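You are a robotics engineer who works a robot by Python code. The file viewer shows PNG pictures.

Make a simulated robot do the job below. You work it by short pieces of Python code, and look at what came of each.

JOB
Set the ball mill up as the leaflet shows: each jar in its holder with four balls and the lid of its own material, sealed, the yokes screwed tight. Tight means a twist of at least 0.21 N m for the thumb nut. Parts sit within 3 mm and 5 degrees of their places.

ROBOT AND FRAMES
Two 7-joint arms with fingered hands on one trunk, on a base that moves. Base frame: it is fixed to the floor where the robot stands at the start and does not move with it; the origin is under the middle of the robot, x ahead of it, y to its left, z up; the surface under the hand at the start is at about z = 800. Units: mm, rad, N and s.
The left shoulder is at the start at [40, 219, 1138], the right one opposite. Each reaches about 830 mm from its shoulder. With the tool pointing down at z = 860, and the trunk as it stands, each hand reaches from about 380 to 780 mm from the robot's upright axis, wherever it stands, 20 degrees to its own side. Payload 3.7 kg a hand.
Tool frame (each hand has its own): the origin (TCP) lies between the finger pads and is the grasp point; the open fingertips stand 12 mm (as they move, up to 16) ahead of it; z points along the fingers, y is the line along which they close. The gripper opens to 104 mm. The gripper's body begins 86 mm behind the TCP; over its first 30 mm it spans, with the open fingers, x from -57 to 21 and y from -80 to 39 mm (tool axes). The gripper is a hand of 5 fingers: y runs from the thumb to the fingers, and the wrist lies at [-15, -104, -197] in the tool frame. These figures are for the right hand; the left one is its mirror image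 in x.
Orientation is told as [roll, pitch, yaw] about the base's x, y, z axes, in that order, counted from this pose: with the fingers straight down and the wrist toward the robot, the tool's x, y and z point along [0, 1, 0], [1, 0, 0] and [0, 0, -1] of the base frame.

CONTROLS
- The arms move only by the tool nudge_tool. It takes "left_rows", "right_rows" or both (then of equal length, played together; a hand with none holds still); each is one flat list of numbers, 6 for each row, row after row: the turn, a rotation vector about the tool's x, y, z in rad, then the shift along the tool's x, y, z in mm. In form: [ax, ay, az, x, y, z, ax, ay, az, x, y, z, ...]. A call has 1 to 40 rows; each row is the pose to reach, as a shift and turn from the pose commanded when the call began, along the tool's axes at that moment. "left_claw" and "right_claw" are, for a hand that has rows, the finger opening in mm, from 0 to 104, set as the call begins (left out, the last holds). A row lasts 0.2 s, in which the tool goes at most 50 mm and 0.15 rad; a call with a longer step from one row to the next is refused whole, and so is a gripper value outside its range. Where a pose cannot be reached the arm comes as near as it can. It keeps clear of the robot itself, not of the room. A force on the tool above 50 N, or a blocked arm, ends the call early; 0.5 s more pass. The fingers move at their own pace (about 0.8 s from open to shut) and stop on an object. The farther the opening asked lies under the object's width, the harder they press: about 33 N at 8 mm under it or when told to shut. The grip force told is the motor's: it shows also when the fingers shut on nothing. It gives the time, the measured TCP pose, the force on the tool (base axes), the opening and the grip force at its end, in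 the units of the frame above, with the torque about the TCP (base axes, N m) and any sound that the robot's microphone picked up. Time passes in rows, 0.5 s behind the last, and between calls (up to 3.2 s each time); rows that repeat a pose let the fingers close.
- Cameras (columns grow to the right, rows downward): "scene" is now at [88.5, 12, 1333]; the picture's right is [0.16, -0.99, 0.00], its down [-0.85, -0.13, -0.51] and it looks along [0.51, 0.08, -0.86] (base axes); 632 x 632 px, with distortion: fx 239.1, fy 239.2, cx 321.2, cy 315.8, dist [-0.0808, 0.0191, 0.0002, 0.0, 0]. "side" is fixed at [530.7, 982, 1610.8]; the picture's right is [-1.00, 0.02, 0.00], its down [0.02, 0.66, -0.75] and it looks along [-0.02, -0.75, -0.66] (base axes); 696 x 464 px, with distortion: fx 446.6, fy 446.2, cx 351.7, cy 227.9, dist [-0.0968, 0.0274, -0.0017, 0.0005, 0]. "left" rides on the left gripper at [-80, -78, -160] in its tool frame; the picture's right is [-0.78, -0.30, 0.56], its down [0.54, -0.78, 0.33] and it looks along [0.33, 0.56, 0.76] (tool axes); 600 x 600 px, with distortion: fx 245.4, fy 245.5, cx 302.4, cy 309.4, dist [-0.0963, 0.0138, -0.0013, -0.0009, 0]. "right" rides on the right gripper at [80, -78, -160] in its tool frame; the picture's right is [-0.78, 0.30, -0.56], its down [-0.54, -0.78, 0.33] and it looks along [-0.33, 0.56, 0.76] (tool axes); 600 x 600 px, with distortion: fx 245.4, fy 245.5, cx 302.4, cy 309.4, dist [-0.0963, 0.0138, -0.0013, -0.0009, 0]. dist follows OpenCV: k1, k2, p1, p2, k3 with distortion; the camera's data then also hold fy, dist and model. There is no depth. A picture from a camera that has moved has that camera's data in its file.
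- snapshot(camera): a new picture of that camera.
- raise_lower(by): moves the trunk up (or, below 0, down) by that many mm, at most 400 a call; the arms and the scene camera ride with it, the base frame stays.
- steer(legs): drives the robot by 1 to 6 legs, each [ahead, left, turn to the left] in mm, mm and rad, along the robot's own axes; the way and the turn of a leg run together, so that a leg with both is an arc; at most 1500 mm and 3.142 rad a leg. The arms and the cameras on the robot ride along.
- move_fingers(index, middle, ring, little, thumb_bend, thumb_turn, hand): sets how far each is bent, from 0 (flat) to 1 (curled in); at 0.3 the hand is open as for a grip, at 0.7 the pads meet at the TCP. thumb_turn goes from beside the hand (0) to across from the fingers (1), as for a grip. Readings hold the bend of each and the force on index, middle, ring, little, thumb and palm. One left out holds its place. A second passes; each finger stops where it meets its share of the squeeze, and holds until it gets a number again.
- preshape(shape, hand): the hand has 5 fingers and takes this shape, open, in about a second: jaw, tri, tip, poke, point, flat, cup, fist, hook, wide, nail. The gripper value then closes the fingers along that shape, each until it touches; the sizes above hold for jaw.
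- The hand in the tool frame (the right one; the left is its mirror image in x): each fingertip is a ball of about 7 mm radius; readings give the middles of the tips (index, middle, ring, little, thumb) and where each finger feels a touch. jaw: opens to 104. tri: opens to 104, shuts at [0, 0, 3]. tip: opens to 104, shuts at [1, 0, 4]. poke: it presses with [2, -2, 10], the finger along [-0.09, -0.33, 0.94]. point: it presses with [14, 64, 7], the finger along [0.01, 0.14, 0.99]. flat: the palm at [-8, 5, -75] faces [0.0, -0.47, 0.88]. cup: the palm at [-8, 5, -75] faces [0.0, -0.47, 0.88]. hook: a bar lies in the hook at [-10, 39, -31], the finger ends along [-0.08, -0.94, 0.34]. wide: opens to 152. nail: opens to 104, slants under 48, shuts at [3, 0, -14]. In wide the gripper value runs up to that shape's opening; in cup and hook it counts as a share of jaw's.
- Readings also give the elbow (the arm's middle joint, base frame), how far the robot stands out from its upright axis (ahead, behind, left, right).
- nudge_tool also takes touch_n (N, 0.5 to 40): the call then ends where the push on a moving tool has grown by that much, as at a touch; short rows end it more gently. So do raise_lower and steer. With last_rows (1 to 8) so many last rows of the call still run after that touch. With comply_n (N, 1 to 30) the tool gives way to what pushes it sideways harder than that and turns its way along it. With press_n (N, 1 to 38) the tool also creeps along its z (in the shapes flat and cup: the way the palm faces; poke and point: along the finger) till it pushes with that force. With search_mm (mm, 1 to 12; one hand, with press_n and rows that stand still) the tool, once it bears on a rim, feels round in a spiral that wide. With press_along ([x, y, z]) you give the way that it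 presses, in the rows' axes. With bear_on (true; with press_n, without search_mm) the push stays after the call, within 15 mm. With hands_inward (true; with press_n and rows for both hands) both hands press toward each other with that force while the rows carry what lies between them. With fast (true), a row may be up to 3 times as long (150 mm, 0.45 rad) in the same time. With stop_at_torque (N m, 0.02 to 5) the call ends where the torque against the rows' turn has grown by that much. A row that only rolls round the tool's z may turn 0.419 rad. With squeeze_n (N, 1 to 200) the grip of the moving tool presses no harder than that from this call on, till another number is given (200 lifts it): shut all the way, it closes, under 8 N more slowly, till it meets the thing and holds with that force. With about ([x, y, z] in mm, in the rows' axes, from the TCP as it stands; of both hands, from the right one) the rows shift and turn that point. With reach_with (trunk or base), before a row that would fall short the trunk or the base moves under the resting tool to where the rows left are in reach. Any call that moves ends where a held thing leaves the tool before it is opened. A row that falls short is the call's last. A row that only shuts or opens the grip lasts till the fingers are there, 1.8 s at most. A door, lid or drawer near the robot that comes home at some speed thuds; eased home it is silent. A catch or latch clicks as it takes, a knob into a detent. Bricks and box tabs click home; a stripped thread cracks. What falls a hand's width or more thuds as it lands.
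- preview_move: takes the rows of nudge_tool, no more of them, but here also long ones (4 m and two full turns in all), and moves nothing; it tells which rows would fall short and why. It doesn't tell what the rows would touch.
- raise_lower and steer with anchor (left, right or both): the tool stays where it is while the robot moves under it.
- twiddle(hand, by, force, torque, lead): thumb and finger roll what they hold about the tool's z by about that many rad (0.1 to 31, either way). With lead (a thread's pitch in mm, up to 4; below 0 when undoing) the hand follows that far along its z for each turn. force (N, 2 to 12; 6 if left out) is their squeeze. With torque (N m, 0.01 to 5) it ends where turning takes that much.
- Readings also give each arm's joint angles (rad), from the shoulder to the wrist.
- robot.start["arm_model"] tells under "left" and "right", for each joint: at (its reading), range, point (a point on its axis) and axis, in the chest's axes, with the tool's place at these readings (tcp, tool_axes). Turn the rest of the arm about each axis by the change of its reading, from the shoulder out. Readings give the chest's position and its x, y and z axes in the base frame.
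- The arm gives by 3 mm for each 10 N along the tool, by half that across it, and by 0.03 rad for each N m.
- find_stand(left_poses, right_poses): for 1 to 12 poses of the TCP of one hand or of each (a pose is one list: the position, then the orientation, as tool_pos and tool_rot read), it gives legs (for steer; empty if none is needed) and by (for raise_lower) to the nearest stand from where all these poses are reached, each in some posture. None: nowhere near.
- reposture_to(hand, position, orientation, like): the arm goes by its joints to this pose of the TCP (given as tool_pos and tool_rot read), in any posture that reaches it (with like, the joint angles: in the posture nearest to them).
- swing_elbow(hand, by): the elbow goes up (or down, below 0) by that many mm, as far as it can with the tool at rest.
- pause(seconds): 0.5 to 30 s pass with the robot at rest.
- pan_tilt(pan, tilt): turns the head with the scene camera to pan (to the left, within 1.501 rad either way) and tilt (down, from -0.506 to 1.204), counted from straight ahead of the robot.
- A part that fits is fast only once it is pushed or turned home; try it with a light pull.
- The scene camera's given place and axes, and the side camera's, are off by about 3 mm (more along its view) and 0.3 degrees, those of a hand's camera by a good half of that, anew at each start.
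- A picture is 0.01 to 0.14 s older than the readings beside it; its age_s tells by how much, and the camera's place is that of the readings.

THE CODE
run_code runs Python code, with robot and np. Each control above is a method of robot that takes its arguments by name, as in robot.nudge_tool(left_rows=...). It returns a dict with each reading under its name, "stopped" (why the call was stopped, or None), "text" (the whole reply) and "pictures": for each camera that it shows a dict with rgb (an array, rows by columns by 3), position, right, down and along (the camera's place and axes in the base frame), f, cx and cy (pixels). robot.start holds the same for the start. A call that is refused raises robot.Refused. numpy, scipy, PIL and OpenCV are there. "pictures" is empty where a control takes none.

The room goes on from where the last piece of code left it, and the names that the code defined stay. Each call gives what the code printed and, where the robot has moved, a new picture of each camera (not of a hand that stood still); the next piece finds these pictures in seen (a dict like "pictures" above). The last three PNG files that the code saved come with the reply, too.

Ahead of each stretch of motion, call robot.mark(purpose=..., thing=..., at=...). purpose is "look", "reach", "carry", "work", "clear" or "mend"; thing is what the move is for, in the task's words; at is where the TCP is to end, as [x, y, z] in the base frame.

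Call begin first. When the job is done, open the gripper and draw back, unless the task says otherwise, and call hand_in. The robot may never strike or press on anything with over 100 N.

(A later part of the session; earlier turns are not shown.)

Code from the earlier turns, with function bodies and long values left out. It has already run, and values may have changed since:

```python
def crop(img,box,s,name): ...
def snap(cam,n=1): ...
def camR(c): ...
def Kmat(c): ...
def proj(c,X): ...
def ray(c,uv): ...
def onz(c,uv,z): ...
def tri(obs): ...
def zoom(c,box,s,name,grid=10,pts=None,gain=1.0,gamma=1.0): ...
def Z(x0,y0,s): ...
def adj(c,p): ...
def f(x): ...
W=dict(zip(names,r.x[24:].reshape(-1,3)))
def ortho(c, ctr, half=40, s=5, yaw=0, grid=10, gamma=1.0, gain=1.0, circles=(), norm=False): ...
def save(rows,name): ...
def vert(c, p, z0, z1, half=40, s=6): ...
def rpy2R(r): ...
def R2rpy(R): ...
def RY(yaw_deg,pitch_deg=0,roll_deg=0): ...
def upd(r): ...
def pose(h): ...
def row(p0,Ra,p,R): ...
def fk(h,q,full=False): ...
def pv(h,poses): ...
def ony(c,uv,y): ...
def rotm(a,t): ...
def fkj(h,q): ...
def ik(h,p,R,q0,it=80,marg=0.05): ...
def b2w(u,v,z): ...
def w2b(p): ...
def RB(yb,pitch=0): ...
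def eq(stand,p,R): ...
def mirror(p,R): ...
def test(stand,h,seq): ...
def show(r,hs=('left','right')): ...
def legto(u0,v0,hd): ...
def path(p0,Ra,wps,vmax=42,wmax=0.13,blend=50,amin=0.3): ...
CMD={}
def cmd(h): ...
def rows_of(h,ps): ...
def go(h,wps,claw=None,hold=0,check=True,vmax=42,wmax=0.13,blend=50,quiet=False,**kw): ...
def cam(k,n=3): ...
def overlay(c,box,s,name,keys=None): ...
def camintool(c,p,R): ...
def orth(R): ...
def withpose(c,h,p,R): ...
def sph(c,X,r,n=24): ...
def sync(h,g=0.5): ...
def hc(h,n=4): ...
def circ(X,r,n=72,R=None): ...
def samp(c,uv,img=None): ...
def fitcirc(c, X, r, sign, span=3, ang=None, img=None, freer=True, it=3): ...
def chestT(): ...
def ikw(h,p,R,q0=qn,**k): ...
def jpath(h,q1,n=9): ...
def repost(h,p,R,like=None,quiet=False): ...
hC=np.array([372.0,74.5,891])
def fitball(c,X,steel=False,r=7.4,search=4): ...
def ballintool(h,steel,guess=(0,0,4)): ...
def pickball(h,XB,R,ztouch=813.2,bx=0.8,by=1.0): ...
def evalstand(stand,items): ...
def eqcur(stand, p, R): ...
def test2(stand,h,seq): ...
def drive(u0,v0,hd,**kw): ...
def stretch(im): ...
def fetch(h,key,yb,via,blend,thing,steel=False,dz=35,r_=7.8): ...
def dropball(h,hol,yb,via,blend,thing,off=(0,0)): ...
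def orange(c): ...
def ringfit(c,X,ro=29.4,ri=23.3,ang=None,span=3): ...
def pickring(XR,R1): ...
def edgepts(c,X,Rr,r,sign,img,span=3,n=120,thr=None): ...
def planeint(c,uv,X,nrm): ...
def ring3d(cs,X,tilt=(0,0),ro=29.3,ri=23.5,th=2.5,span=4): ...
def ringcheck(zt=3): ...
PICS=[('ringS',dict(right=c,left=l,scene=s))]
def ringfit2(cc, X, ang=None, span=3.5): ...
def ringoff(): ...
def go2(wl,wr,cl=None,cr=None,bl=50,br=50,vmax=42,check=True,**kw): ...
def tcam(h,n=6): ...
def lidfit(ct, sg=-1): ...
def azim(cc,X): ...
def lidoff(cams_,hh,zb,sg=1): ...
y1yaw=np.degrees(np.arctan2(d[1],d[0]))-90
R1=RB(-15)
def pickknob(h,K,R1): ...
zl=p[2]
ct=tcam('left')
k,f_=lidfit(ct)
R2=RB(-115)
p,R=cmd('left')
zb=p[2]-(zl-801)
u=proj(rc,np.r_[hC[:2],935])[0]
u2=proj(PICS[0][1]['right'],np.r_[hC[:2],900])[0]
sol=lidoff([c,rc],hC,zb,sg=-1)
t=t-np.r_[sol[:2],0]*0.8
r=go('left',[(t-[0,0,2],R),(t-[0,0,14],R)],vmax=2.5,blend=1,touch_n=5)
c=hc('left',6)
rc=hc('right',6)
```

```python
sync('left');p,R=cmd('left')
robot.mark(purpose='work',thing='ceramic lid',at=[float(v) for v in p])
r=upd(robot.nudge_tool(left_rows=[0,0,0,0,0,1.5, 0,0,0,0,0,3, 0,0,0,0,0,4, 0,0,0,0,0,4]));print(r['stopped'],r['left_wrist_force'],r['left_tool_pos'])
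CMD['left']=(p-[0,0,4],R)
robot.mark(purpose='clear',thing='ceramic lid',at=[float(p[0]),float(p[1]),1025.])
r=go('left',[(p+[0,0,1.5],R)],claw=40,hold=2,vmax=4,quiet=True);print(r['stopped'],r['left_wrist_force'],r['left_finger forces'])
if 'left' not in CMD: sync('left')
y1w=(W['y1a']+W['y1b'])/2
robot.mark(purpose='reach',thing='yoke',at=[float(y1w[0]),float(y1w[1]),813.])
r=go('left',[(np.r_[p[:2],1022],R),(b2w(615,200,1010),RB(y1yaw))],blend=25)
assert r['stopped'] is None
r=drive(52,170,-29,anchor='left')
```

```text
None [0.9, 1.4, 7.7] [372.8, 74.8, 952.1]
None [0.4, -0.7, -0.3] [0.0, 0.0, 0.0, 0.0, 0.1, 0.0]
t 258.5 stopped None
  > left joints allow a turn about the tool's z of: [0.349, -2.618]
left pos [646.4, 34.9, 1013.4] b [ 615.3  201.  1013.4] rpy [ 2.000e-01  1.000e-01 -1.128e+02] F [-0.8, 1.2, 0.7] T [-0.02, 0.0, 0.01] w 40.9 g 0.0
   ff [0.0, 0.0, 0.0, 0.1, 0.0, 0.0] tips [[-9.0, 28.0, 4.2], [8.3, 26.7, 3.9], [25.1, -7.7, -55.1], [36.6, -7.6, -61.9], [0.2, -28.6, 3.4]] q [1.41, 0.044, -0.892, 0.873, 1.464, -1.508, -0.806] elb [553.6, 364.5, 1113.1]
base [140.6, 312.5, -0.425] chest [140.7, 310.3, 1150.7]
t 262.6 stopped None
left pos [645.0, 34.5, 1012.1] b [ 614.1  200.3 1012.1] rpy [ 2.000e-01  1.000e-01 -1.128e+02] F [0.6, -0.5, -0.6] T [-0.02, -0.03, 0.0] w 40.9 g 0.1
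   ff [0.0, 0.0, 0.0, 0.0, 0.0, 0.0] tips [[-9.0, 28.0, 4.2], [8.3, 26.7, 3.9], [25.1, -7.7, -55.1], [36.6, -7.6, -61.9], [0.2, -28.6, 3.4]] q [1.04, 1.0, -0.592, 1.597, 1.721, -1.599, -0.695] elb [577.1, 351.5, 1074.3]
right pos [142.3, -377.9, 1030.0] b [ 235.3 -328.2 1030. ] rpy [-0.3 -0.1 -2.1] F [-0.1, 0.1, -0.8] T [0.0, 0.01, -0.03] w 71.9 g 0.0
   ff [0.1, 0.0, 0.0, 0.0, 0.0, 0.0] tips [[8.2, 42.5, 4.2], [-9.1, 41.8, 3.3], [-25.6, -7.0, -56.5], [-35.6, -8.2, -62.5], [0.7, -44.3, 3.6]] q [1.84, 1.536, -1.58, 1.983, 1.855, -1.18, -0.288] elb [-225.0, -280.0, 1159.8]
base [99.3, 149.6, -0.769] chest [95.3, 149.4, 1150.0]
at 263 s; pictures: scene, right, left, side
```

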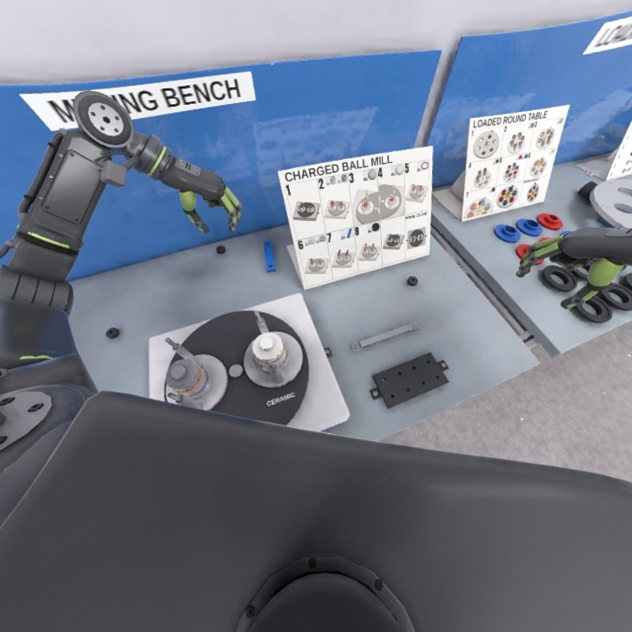

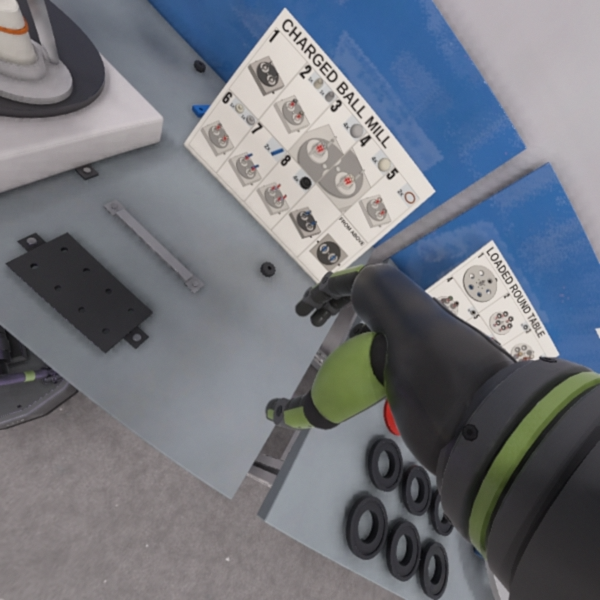

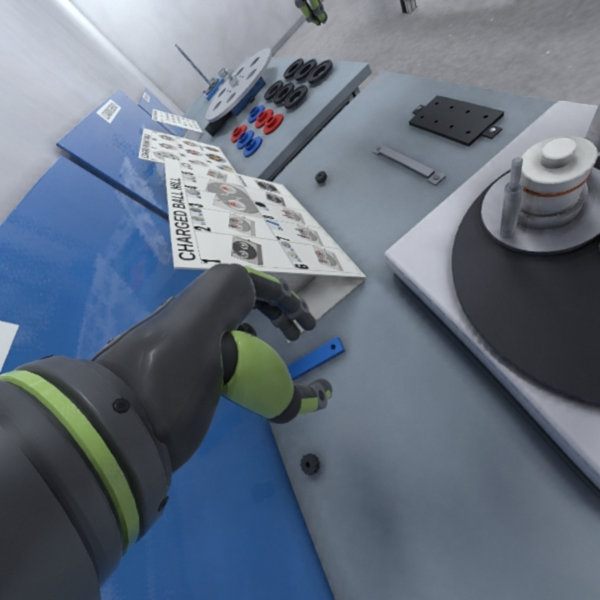

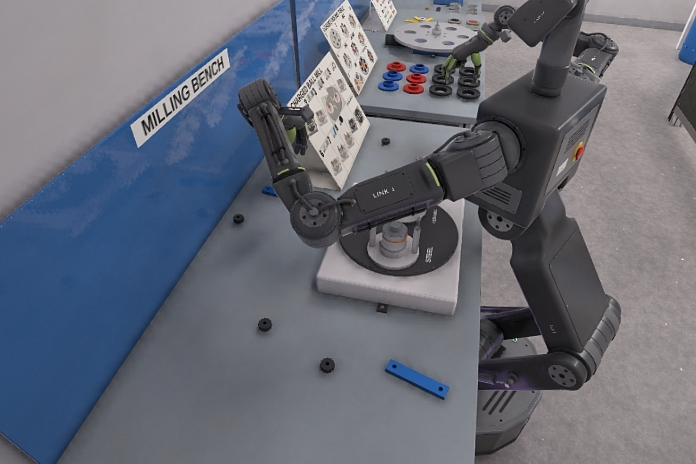

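```python
R1=RB(y1yaw)
r=go('left',[(b2w(700,122,900),R1),(b2w(704.4,106,840),R1)],claw=37,blend=30,vmax=35)
sync('left',0.6);c=hc('left',8);print(w2b(cmd('left')[0]),w2b(np.array(r['left_elbow'])))
save([ortho(c,y1w,80,6,yaw=np.radians(y1yaw+90-15))],'a.png')
```

```text
t 264.9 stopped None
  > left joints allow a turn about the tool's z of: [0.349, -3.142]
left pos [708.8, -82.4, 837.6] b [706.  103.9 837.6] rpy [   0.2    0.2 -112.8] F [0.1, 0.0, 0.4] T [0.0, -0.02, -0.01] w 35.3 g 0.0
   ff [0.1, 0.1, 0.1, 0.1, 0.0, 0.1] tips [[-8.6, 25.9, 4.5], [9.3, 26.8, 3.8], [25.1, -7.7, -55.1], [36.2, -7.6, -61.3], [0.3, -25.5, 3.0]] q [1.038, 0.565, -0.735, 0.888, 1.475, -1.361, -1.134] elb [560.8, 224.7, 1024.3]
base [99.3, 149.8, -0.769] chest [95.7, 149.9, 1150.9]
sync [ 1.  -1.7 -1.3] [ 0.07 -0.15  0.01]
[705.23060682 105.13556607 839.24710064] [ 483.53456395  362.18925366 1024.3       ]
at 265 s; pictures: scene, left, side, a.png
```

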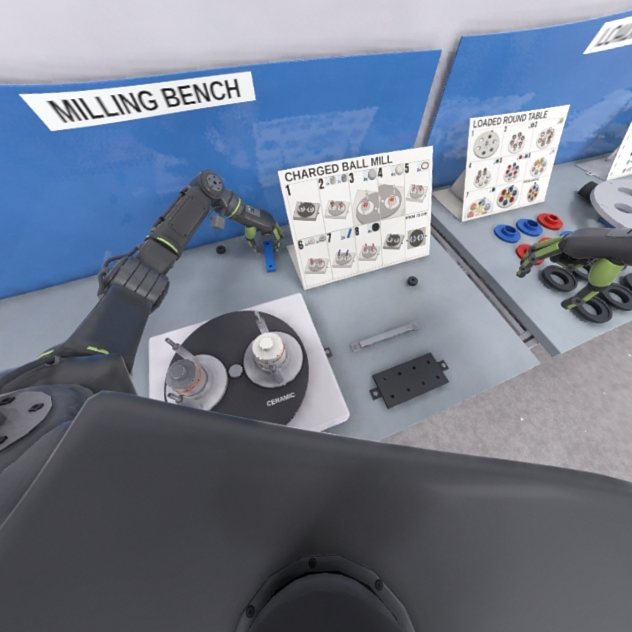

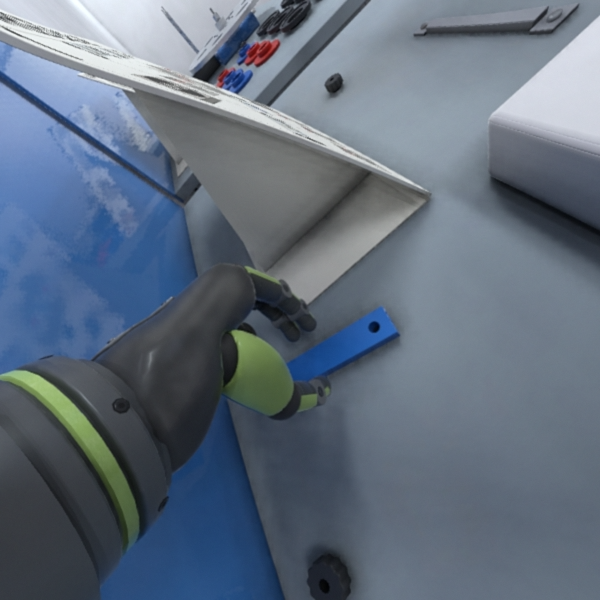

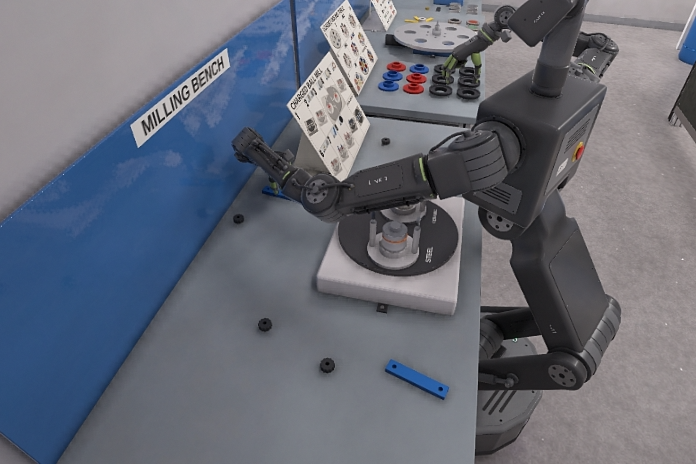

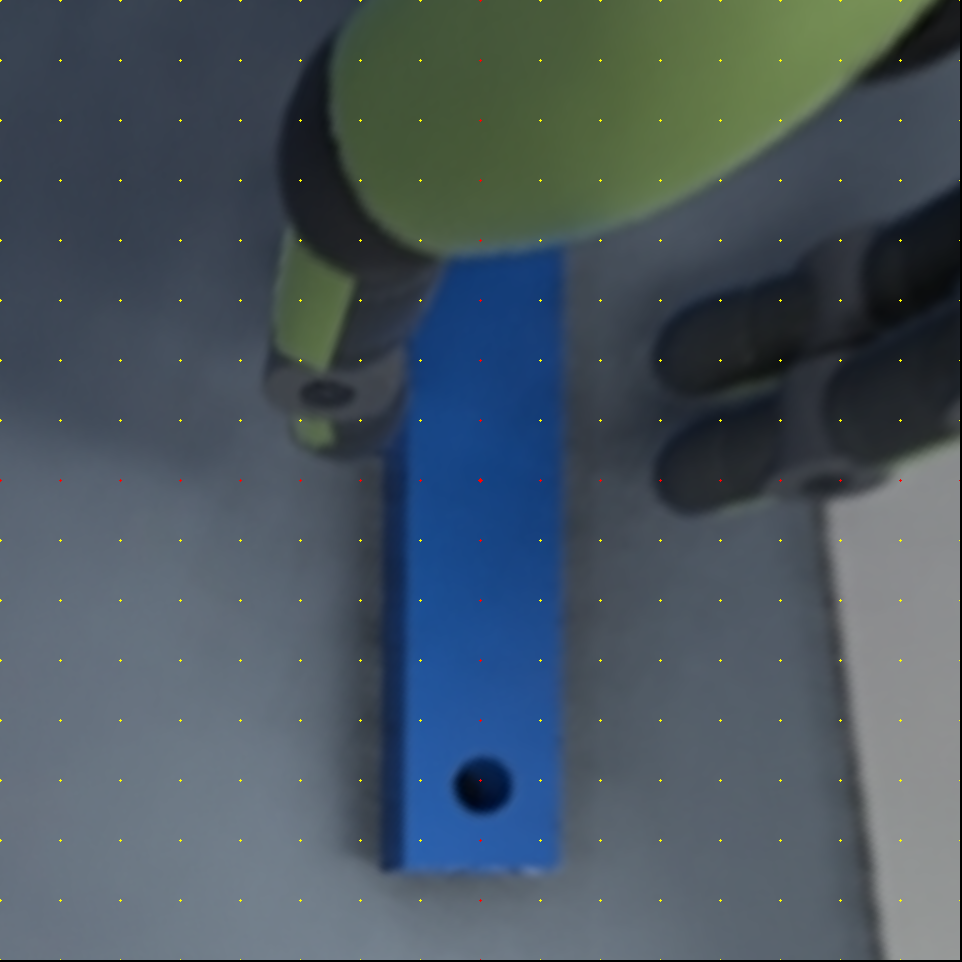

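```python
def pickyoke(h,ctr,R1):
    r=go(h,[(np.r_[ctr[:2],818],R1)],vmax=12,quiet=True)
    r=go(h,[(np.r_[ctr[:2],808],R1)],vmax=2.5,touch_n=2,quiet=True);print(r['stopped'],r[h+'_tool_pos'],r[h+'_finger forces'])
    assert r[h+'_tool_pos'][2]<816
    sync(h);p,R=cmd(h)
    return go(h,[(p+[0,0,0.2],R)],claw=14,hold=4,squeeze_n=16)
R1=RB(y1yaw-0.55)
ctr=y1w+R1@np.array([-0.5,1.0,0])
r=pickyoke('left',ctr,R1)
ct=tcam('left');zy=cmd('left')[0][2]
def yview(ct,z): return ortho(ct,[0,-20,z],60,7,yaw=np.pi/2)
save([yview(ct,-1.5)],'a.png')
```

```text
stopped in row 6 (left hand): the force on the tool changed by as much as was asked; the commanded pose now lies on the row's line, as far along as the tool got [703.4, -84.3, 812.6] [0.0, 0.4, 0.0, 0.0, 0.0, 0.0]
t 269.1 stopped None
  > left joints allow a turn about the tool's z of: [0.349, -3.142]
left pos [703.5, -84.1, 812.3] b [701.3 100.8 812.3] rpy [   0.     0.3 -113.2] F [0.1, 0.2, -1.1] T [-0.02, -0.01, 0.02] w 21.9 g 15.6
   ff [6.8, 6.9, 0.1, 0.0, 13.7, 0.1] tips [[-8.8, 18.6, 4.6], [9.3, 17.7, 3.7], [24.9, -7.8, -63.8], [35.8, -6.8, -68.5], [1.1, -16.4, 3.3]] q [1.007, 0.541, -0.733, 0.853, 1.468, -1.328, -1.18] elb [556.1, 222.8, 1014.5]
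    left_mean force [-0.41, 0.06, -0.03]
    left_touch [[-8.2, 13.3, 3.9], [8.7, 14.0, 4.3], None, None, [-0.2, -12.0, 2.8]]
base [99.3, 149.8, -0.769] chest [95.7, 149.9, 1150.9]
at 269 s; pictures: scene, left, side, a.png
```

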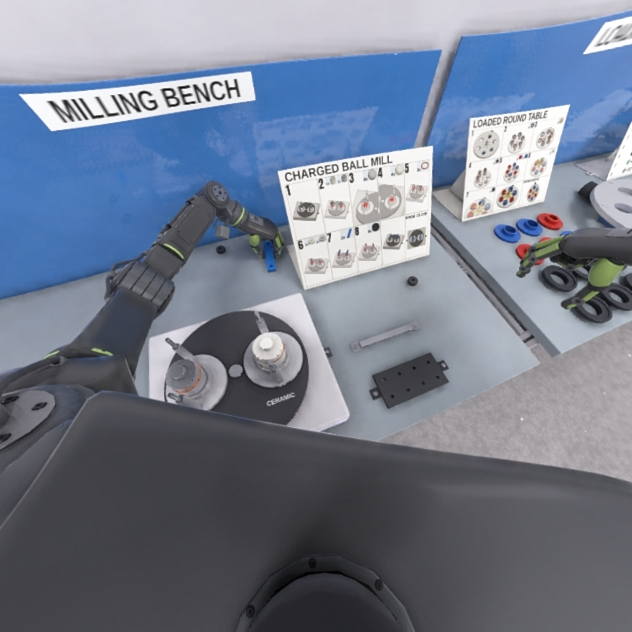

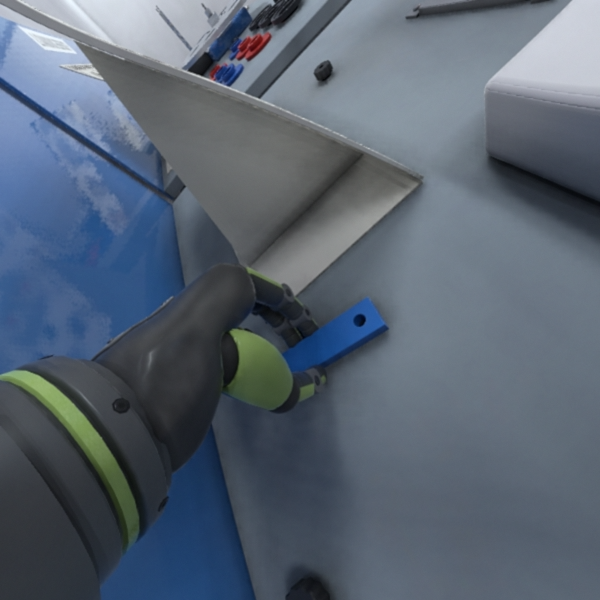

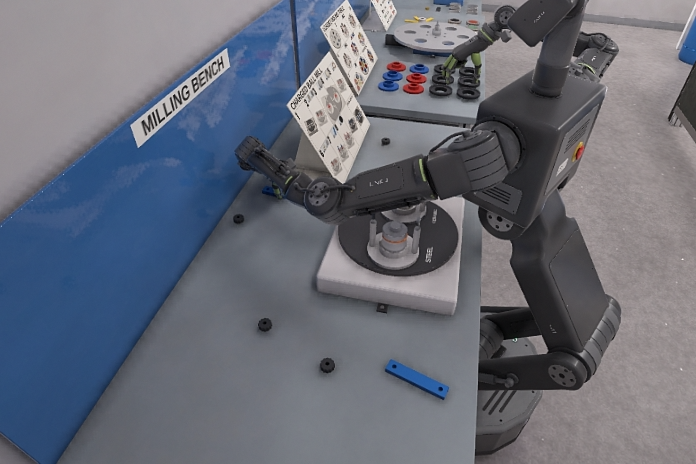

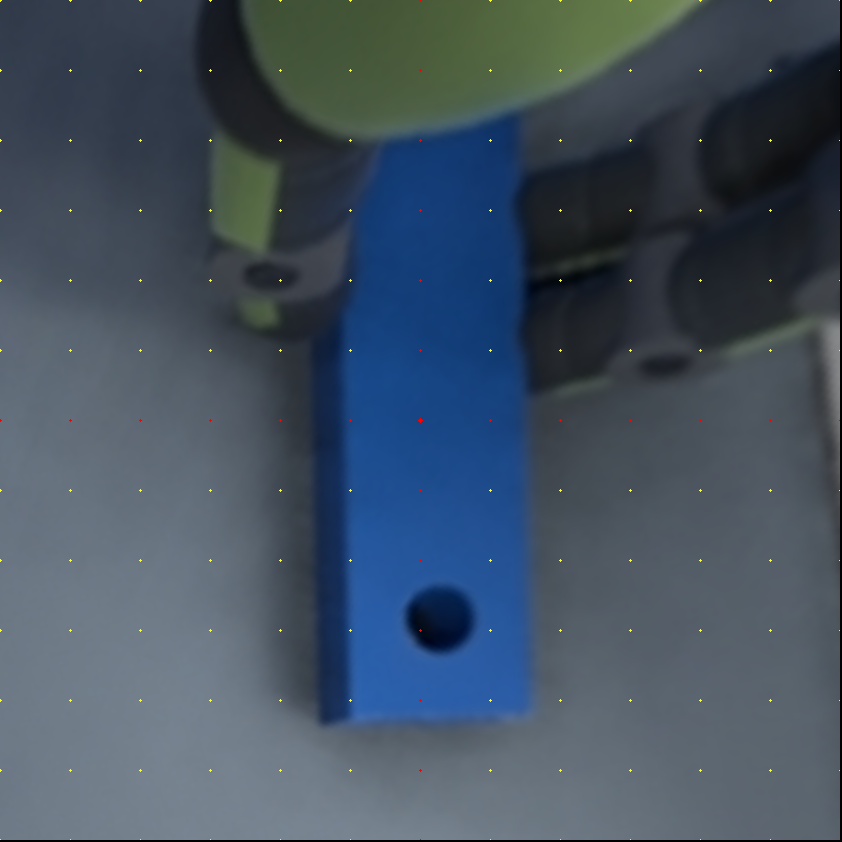

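```python
def blue(c):
    f=c['rgbf'].astype(np.float32);return f[...,2]-f[...,0]
def yokefit(ct,z,hand='left'):
    # tool-level frame (x = tool y, y = tool x). Returns hole centre (tool x, tool y) and angle of the long axis
    from scipy.ndimage import gaussian_filter1d
    sg=-1 if hand=='left' else 1
    img=ct['rgbf'][...,2].astype(np.float32);b=blue(ct)
    best=None
    for gx in np.arange(-3,7,1.):
        for gy in np.arange(44,56,1.):
            v=samp(ct,proj(ct,circ([gx,sg*gy,z],3,12)),img).mean()
            if best is None or v<best[0]: best=(v,gx,gy)
    h=fitcirc(ct,[best[1],sg*best[2],z],4.8,1,span=2.5,img=img)
    xs=sg*np.arange(17,60,1.);ys=np.arange(-20,24,0.1);E=[]
    for x in xs:
        P=np.c_[ys,np.full(len(ys),x),np.full(len(ys),z)];uv=proj(ct,P)
        g=gaussian_filter1d(samp(ct,uv,b)[:,0],4,order=1);g2=gaussian_filter1d(samp(ct,uv,img)[:,0],4,order=1)
        m1=abs(ys-h[0][0]-13)<3;m2=abs(ys-h[0][0]+13)<2.2
        E.append((ys[m1][g[m1].argmin()],ys[m2][g2[m2].argmax()]))
    E=np.array(E);a=np.polyfit(xs,E[:,0],1);a2=np.polyfit(xs,E[:,1],1)
    print('hole',h[0][[1,0]].round(2),'r',round(h[1],2),'slopes deg',np.degrees([a[0],a2[0]]).round(2),'width',round((E[:,0]-E[:,1]).mean(),2))
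    return h[0][[1,0]],(a[0]+a2[0])/2
print(yokefit(ct,-1.0))
robot.mark(purpose='carry',thing='yoke',at=[372,74.5,964])
p,R=cmd('left')
r=go('left',[(p+[0,0,10],R)],vmax=6,hold=1)
ct=tcam('left');print(yokefit(ct,-1.0))
items=[('left','hC',(340,168,965),-90),('left','y2',(238,612,813),-107),('left','y2up',(260,560,1000),-100),('left','hS',(340,328,965),-90),('left','nutC',(419,627,815),-60),('left','nutB',(578,562,815),-40),('left','pSf',(290,328,980),-90),('right','nutD',(459,-265,815),20),('right','pCf',(290,168,980),90),('right','pCb',(390,168,980),90)]
for st in [(-30,270,0,0),(-50,320,0,0),(-50,300,8,0),(-70,320,5,0)]: evalstand(st,items)
```

```text
hole [-48.53   2.65] r 4.71 slopes deg [-1.08 -1.16] width 25.97
(array([-48.5329631 ,   2.65021431]), np.float64(-0.019601328903654784))
t 270.2 stopped None
  > left joints allow a turn about the tool's z of: [0.349, -3.142]
left pos [706.2, -83.7, 823.1] b [703.8 101.9 823.1] rpy [   0.     0.3 -113.3] F [0.2, 1.0, -1.7] T [0.01, 0.01, 0.02] w 21.9 g 16.1
   ff [6.7, 7.2, 0.0, 0.0, 14.0, 0.0] tips [[-8.8, 18.6, 4.6], [9.3, 17.7, 3.7], [24.3, -5.0, -64.9], [37.0, -6.3, -71.3], [1.1, -16.4, 3.3]] q [1.018, 0.548, -0.731, 0.871, 1.466, -1.344, -1.161] elb [555.8, 225.5, 1018.3]
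    left_touch [[-8.7, 14.3, 3.4], [8.7, 14.4, 3.5], None, None, [-0.5, -11.7, 3.6]]
base [99.3, 149.8, -0.769] chest [95.8, 149.8, 1150.9]
hole [-48.31   2.2 ] r 4.71 slopes deg [-0.78 -0.61] width 25.84
(array([-48.30864523,   2.20293677]), np.float64(-0.012133796436122219))
(-30, 270, 0, 0) hC@-90: j2 0.26 j4 1.81 | y2@-107: j2 1.54 j4 1.95 | y2up@-100: j2 1.52 j4 2.11 | hS@-90: j2 0.74 j4 2.05 | nutC@-60: j2 1.25 j4 1.57 | nutB@-40: j2 0.77 j4 1.12 | pSf@-90: j2 0.79 j4 2.24 | nutD@20: j2 1.30 j4 1.20 | pCf@90: j2 0.94 j4 2.25 | pCb@90: j2 0.78 j4 1.86
(-50, 320, 0, 0) hC@-90: j2 0.10 j4 1.61 | y2@-107: j2 1.41 j4 2.00 | y2up@-100: j2 1.33 j4 2.13 | hS@-90: j2 0.57 j4 1.93 | nutC@-60: j2 1.14 j4 1.61 | nutB@-40: j2 0.65 j4 1.07 | pSf@-90: j2 0.61 j4 2.11 | nutD@20: j2 1.14 j4 0.82 | pCf@90: j2 1.07 j4 2.17 | pCb@90: j2 0.86 j4 1.76
(-50, 300, 8, 0) hC@-90: j2 -0.01 j4 1.53 | y2@-107: j2 1.20 j4 1.86 | y2up@-100: j2 1.13 j4 1.99 | hS@-90: j2 0.45 j4 1.82 | nutC@-60: j2 0.93 j4 1.43 | nutB@-40: j2 0.41 j4 0.80 | pSf@-90: j2 0.50 j4 2.02 | nutD@20: j2 1.45 j4 1.06 | pCf@90: j2 1.23 j4 2.29 | pCb@90: j2 1.03 j4 1.90
(-70, 320, 5, 0) hC@-90: j2 -0.03 j4 1.43 | y2@-107: j2 1.20 j4 1.87 | y2up@-100: j2 1.12 j4 1.98 | hS@-90: j2 0.43 j4 1.76 | nutC@-60: j2 0.94 j4 1.44 | nutB@-40: j2 0.40 j4 0.76 | pSf@-90: j2 0.49 j4 1.96 | nutD@20: j2 1.22 j4 0.79 | pCf@90: j2 1.17 j4 2.17 | pCb@90: j2 0.95 j4 1.76
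at 270 s; pictures: scene, left, side
```

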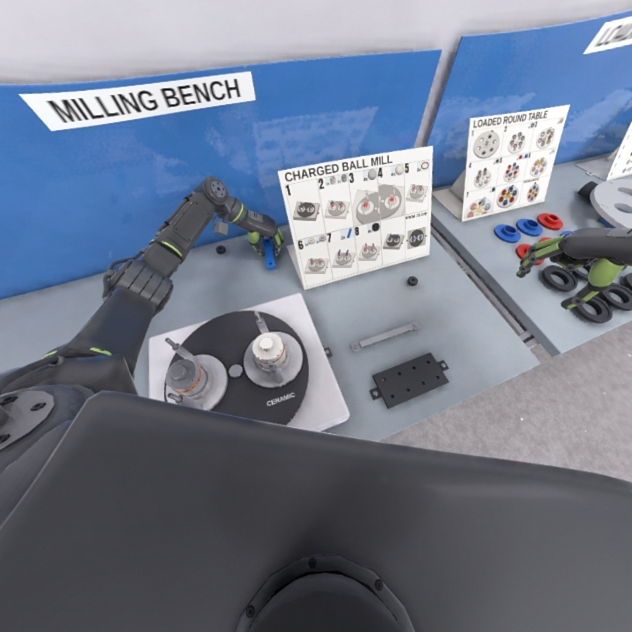

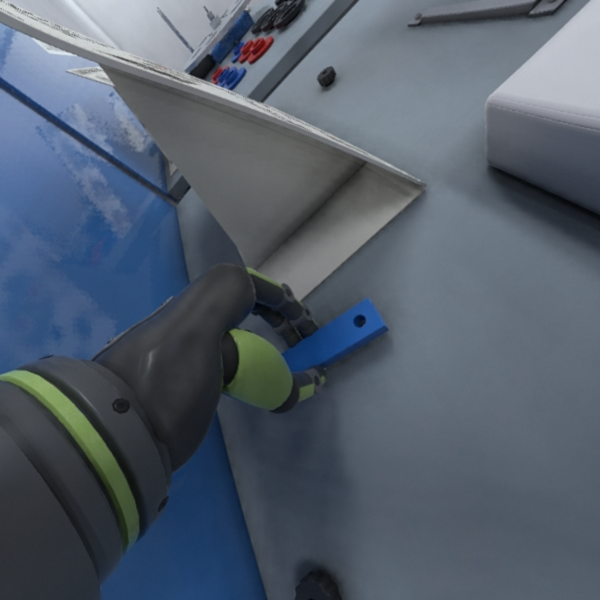

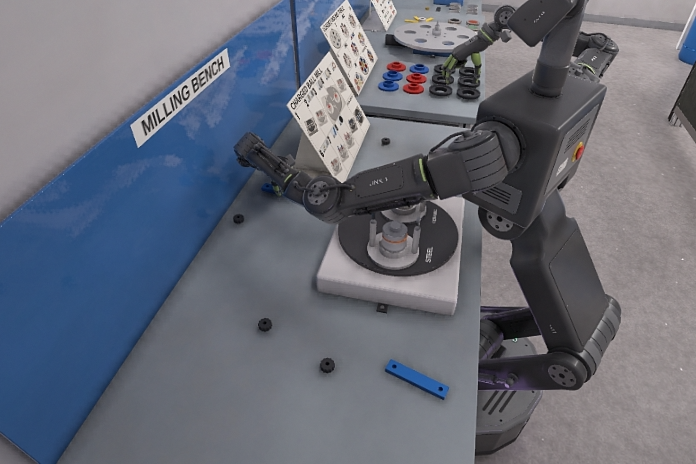

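```python
robot.mark(purpose="carry",thing="yoke to the ceramic jar's studs",at=[float(v) for v in b2w(340,168,1000)])
print(cmd('right')[0],np.degrees(R2rpy(cmd('right')[1])))
r=go('left',[(b2w(690,122,880),RB(-97)),(b2w(600,160,1000),RB(-94)),(b2w(440,190,1035),RB(-92))],blend=60)
r=drive(-48,310,3,anchor='left')
```

```text
[ 142.82485283 -378.78873707 1030.21155804] [-0.3334513  -0.04024213 -2.13030033]
t 273.1 stopped None
  > left joints allow a turn about the tool's z of: [3.316, -0.524]
left pos [476.7, 71.3, 1031.9] b [ 442.   192.2 1031.9] rpy [  -0.2   -0.2 -107. ] F [0.6, -0.1, -0.9] T [0.02, 0.0, 0.01] w 21.9 g 16.1
   ff [6.6, 7.2, 0.0, 0.1, 13.8, 0.1] tips [[-9.5, 18.6, 4.0], [9.3, 17.7, 3.7], [24.3, -5.0, -64.9], [37.0, -6.3, -71.3], [1.1, -16.4, 3.3]] q [0.846, 1.213, -0.403, 2.318, 1.784, -1.429, -0.084] elb [554.1, 422.7, 1087.2]
    left_touch [[-8.9, 14.2, 4.5], [8.5, 14.6, 3.5], None, None, [-0.4, -12.4, 3.5]]
base [99.3, 149.8, -0.769] chest [94.7, 151.1, 1150.3]
t 278.2 stopped None
left pos [476.0, 65.4, 1034.3] b [ 442.9  186.4 1034.3] rpy [-1.000e-01 -5.000e-01 -1.075e+02] F [0.1, 0.0, -1.5] T [0.0, -0.02, 0.0] w 21.9 g 15.8
   ff [6.6, 7.3, 0.0, 0.1, 13.8, 0.0] tips [[-9.5, 18.6, 4.0], [9.3, 17.7, 3.7], [24.3, -5.0, -64.9], [37.0, -6.3, -71.3], [1.1, -16.4, 3.3]] q [1.396, -0.08, -0.937, 1.098, 1.454, -1.496, -0.579] elb [414.3, 412.0, 1111.2]
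    left_touch [[-8.5, 14.5, 3.7], [8.9, 13.9, 3.5], None, None, [-0.5, -11.8, 3.1]]
right pos [348.5, -115.7, 1029.0] b [ 366.6  -21.6 1029. ] rpy [-0.2  0.  29.4] F [0.3, -0.7, 0.6] T [-0.01, -0.01, 0.0] w 71.9 g 0.0
   ff [0.1, 0.0, 0.0, 0.0, 0.0, 0.1] tips [[8.2, 42.5, 4.2], [-9.1, 41.8, 3.3], [-25.6, -7.0, -56.5], [-35.6, -8.2, -62.5], [0.7, -44.3, 3.6]] q [1.84, 1.536, -1.58, 1.988, 1.852, -1.18, -0.281] elb [-18.8, -225.4, 1162.5]
base [28.2, 312.3, -0.219] chest [30.9, 309.3, 1151.2]
at 278 s; pictures: scene, right, left, side
```

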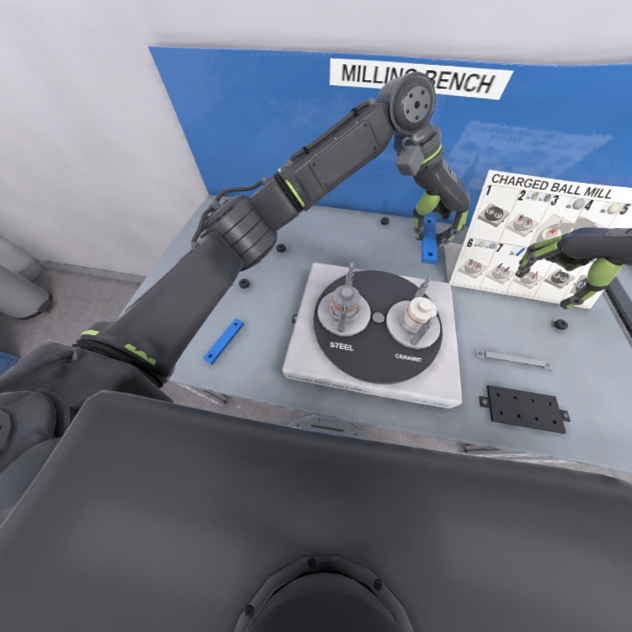

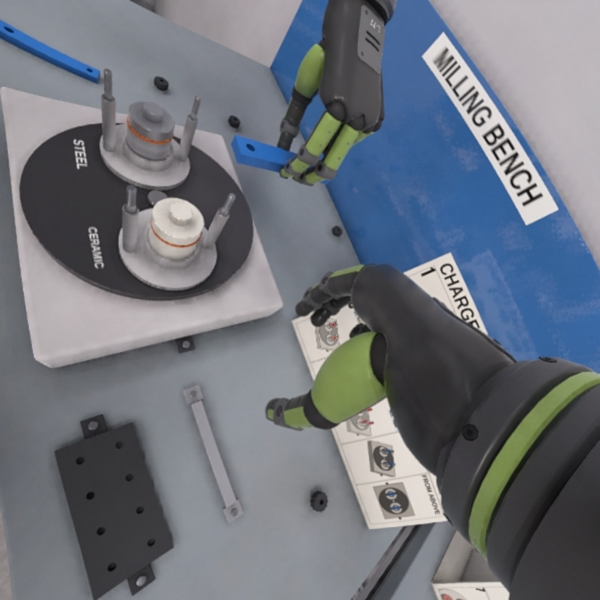

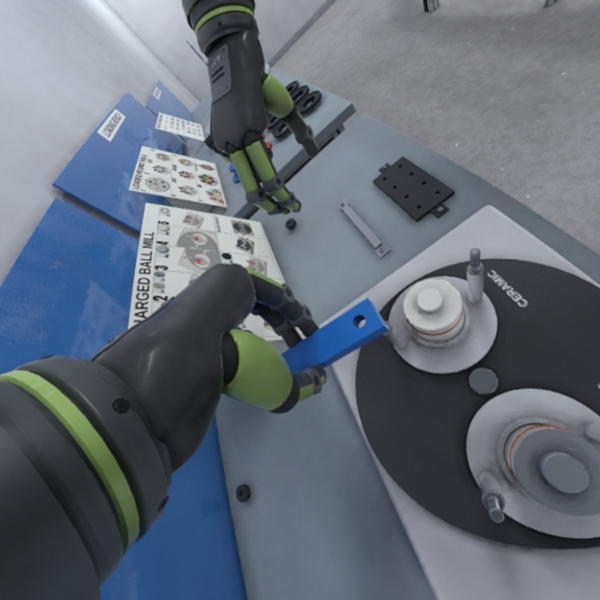

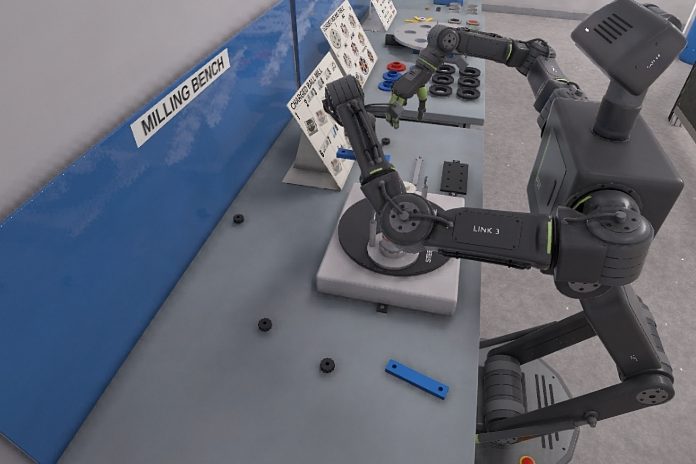

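```python
cl=hc('left',6);cr=hc('right',6);cs=cam('scene',6)
rows=[]
for k in ['pCb','pCf']:
    X=np.array(W[k]);X[2]=980
    row_=[]
    for c in (cl,cr,cs):
        uv=proj(c,X)[0];print(k,uv.round(1))
        row_.append(zoom(c,(uv[0]-22,uv[1]-22,uv[0]+22,uv[1]+22),9,None,pts=proj(c,circ(X,4,12))))
    rows.append(row_)
save(rows,'a.png')
ct=tcam('left');print(yokefit(ct,-1.0));save([yview(ct,-1.0)],'b.png')
```

```text
pCb [375.2 318.9]
pCb [233.4 198.1]
pCb [429.7 276.3]
pCf [473.7 252.8]
pCf [132.7 189.5]
pCf [431.4 318.1]
hole [-47.97   2.31] r 4.67 slopes deg [-0.75 -0.39] width 25.5
(array([-47.96512563,   2.30560642]), np.float64(-0.009913923286016455))
at 278 s; pictures: a.png, b.png
```

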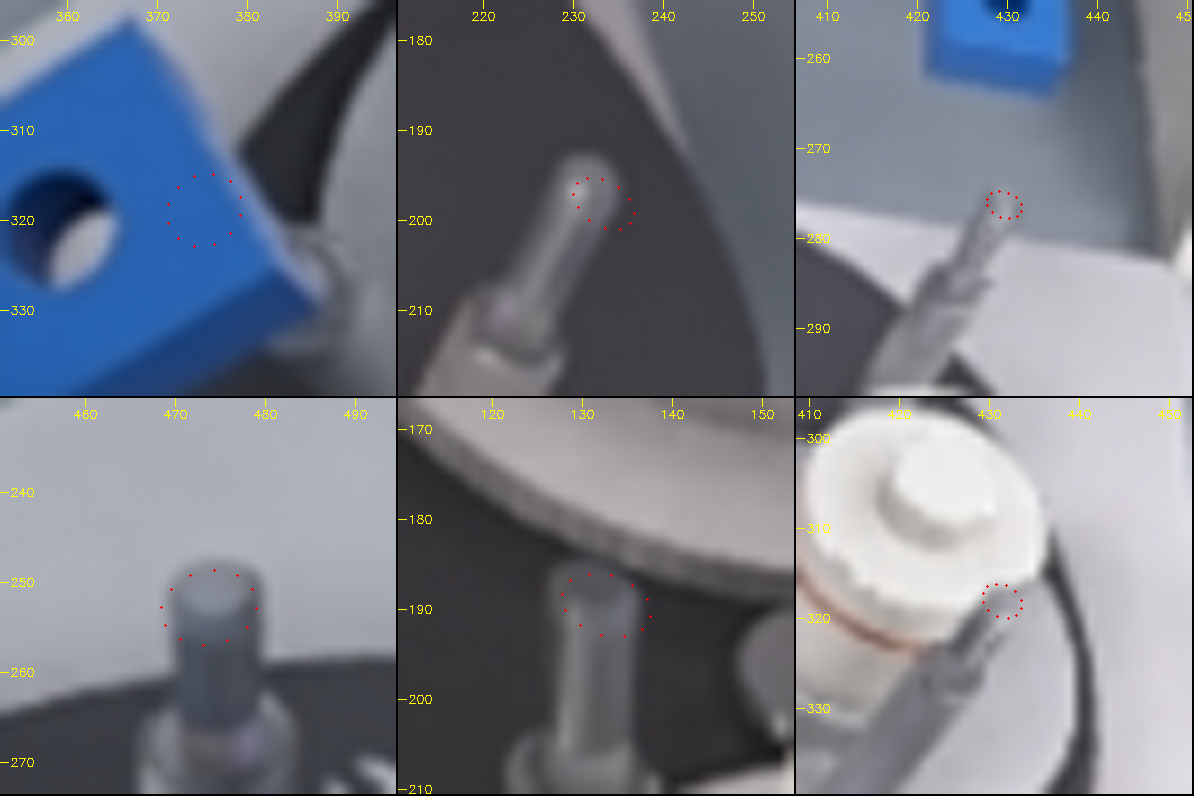

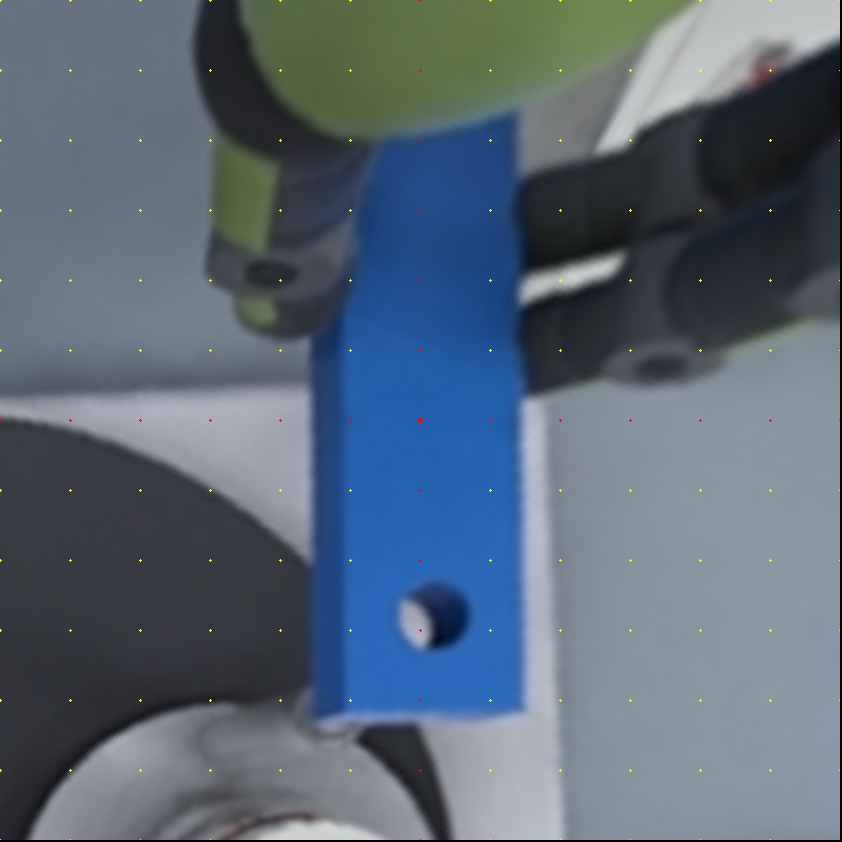

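```python
Xf,res=tri([(cl,np.array([474.6,250.6])),(cr,np.array([131.9,187.2]))]);print(Xf,res,w2b(Xf))
Xb=onz(cr,np.array([231.3,195.6]),Xf[2]);print(Xb,w2b(np.ravel(Xb)))
print(w2b(np.ravel(onz(cs,np.array([429.5,275.5]),Xf[2]))),w2b(np.ravel(onz(cs,np.array([430.6,318.3]),Xf[2]))))
rows=[]
for c in (cl,cr,cs):
    rows.append(ortho(c,b2w(340,168,Xf[2]),70,3,yaw=np.radians(-15)))
save(rows,'a.png')
save([zoom(cr,(200,110,340,210),8,None)],'b.png')
print(cmd('left')[0],np.degrees(R2rpy(cmd('left')[1])))
```

```text
[322.36905324  87.22364974 982.8141132 ] [-0.  0. -0. -0.] [288.80945239 167.68682647 982.8141132 ]
[417.02297433  61.87080675 982.8141132 ] [386.79991793 167.69609814 982.8141132 ]
[389.60330255 168.27216651 982.8141132 ] [286.85791508 170.26398611 982.8141132 ]
[ 476.27671831   65.57376762 1034.7764119 ] [ 4.84431925e-02 -4.26559969e-01 -1.07534772e+02]
at 278 s; pictures: a.png, b.png
```

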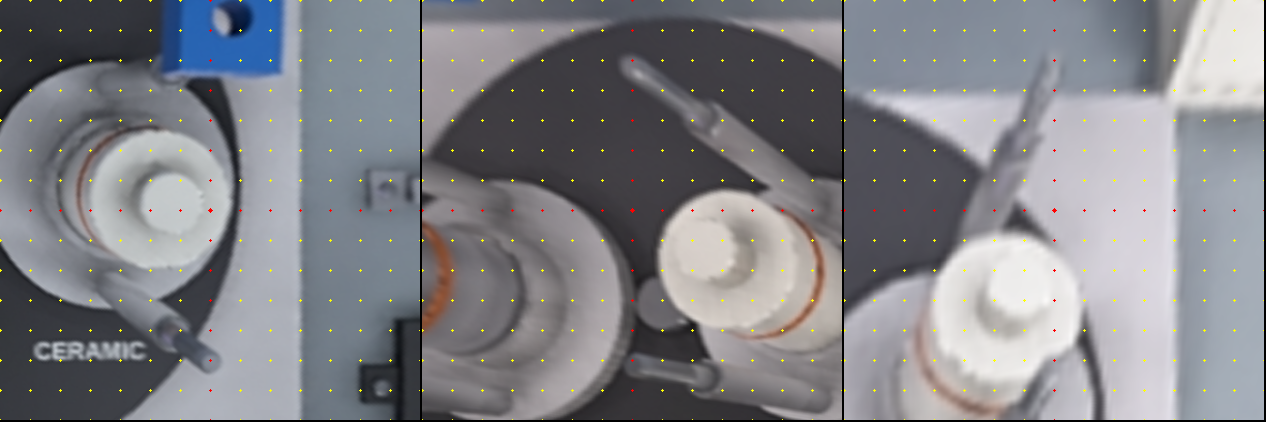

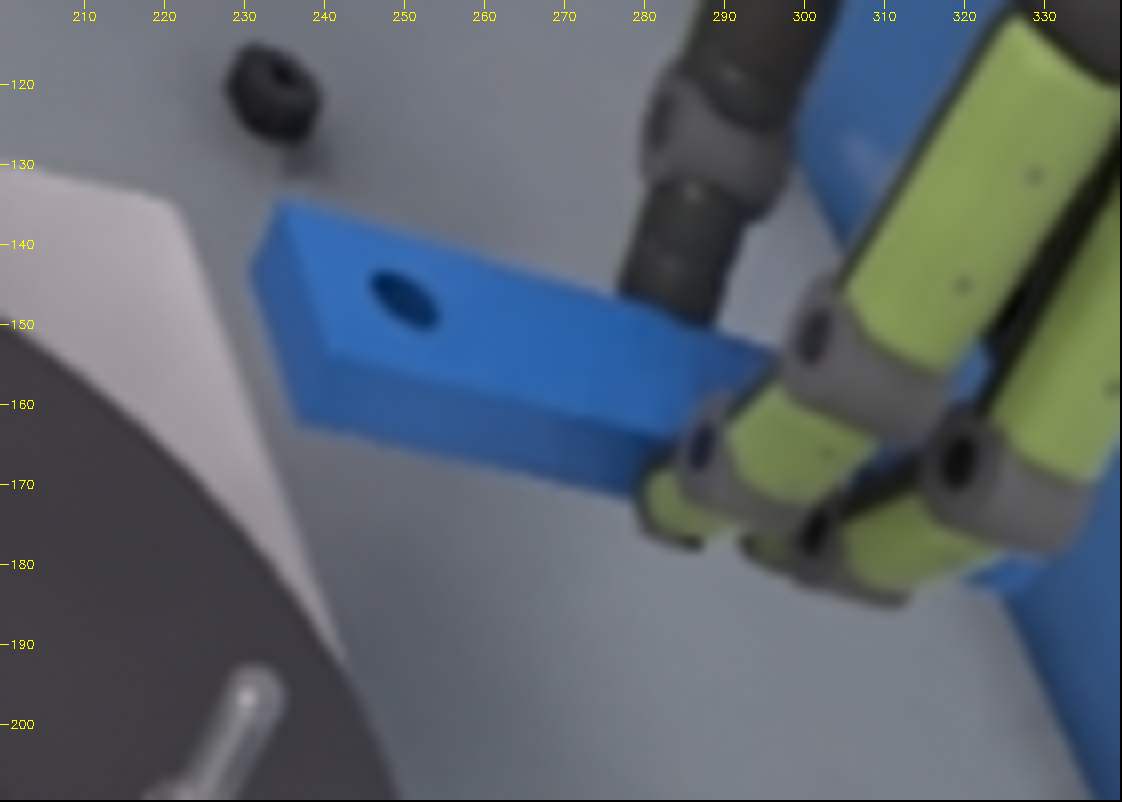

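```python
R1=RB(-90.6)
pH=b2w(288.8,167.7,1000)-R1@np.array([-48.0,2.3,0])
r=go('left',[(b2w(355,172,1022),RB(-91)),(pH,R1)],vmax=30,hold=2,blend=20)
sync('left')
cl=hc('left',6);cr=hc('right',6);cs=cam('scene',6)
def zat(c,X,half,s,pts=None,**k):
    uv=proj(c,X)[0];return zoom(c,(uv[0]-half,uv[1]-half,uv[0]+half,uv[1]+half),s,None,pts=pts,**k)
save([[zat(c,b2w(u,167.7,985),26,8) for c in (cl,cr,cs)] for u in (388.8,288.8)],'a.png')
```

```text
t 279.9 stopped None
  > left joints allow a turn about the tool's z of: [1.396, -2.269]
left pos [367.7, 77.8, 998.7] b [335.  170.3 998.7] rpy [-1.000e-01 -1.000e-01 -1.055e+02] F [0.5, 0.3, -0.9] T [0.0, -0.03, -0.01] w 21.9 g 15.8
   ff [6.7, 7.3, 0.0, 0.1, 13.8, 0.0] tips [[-9.5, 18.6, 4.0], [9.3, 17.7, 3.7], [24.3, -5.0, -64.9], [37.0, -6.3, -71.3], [1.1, -16.4, 3.3]] q [1.276, 0.024, -1.077, 1.616, 1.372, -1.407, -0.162] elb [414.8, 442.0, 1066.6]
    left_mean force [-0.14, 0.05, -0.75]
    left_touch [[-9.2, 14.1, 3.1], [8.5, 14.0, 4.1], None, None, [0.2, -12.3, 2.9]]
base [28.2, 312.3, -0.219] chest [32.3, 308.8, 1150.2]
sync [-0.8  1.2 -0.7] [-0.19  0.09  0.12]
at 280 s; pictures: scene, left, side, a.png
```

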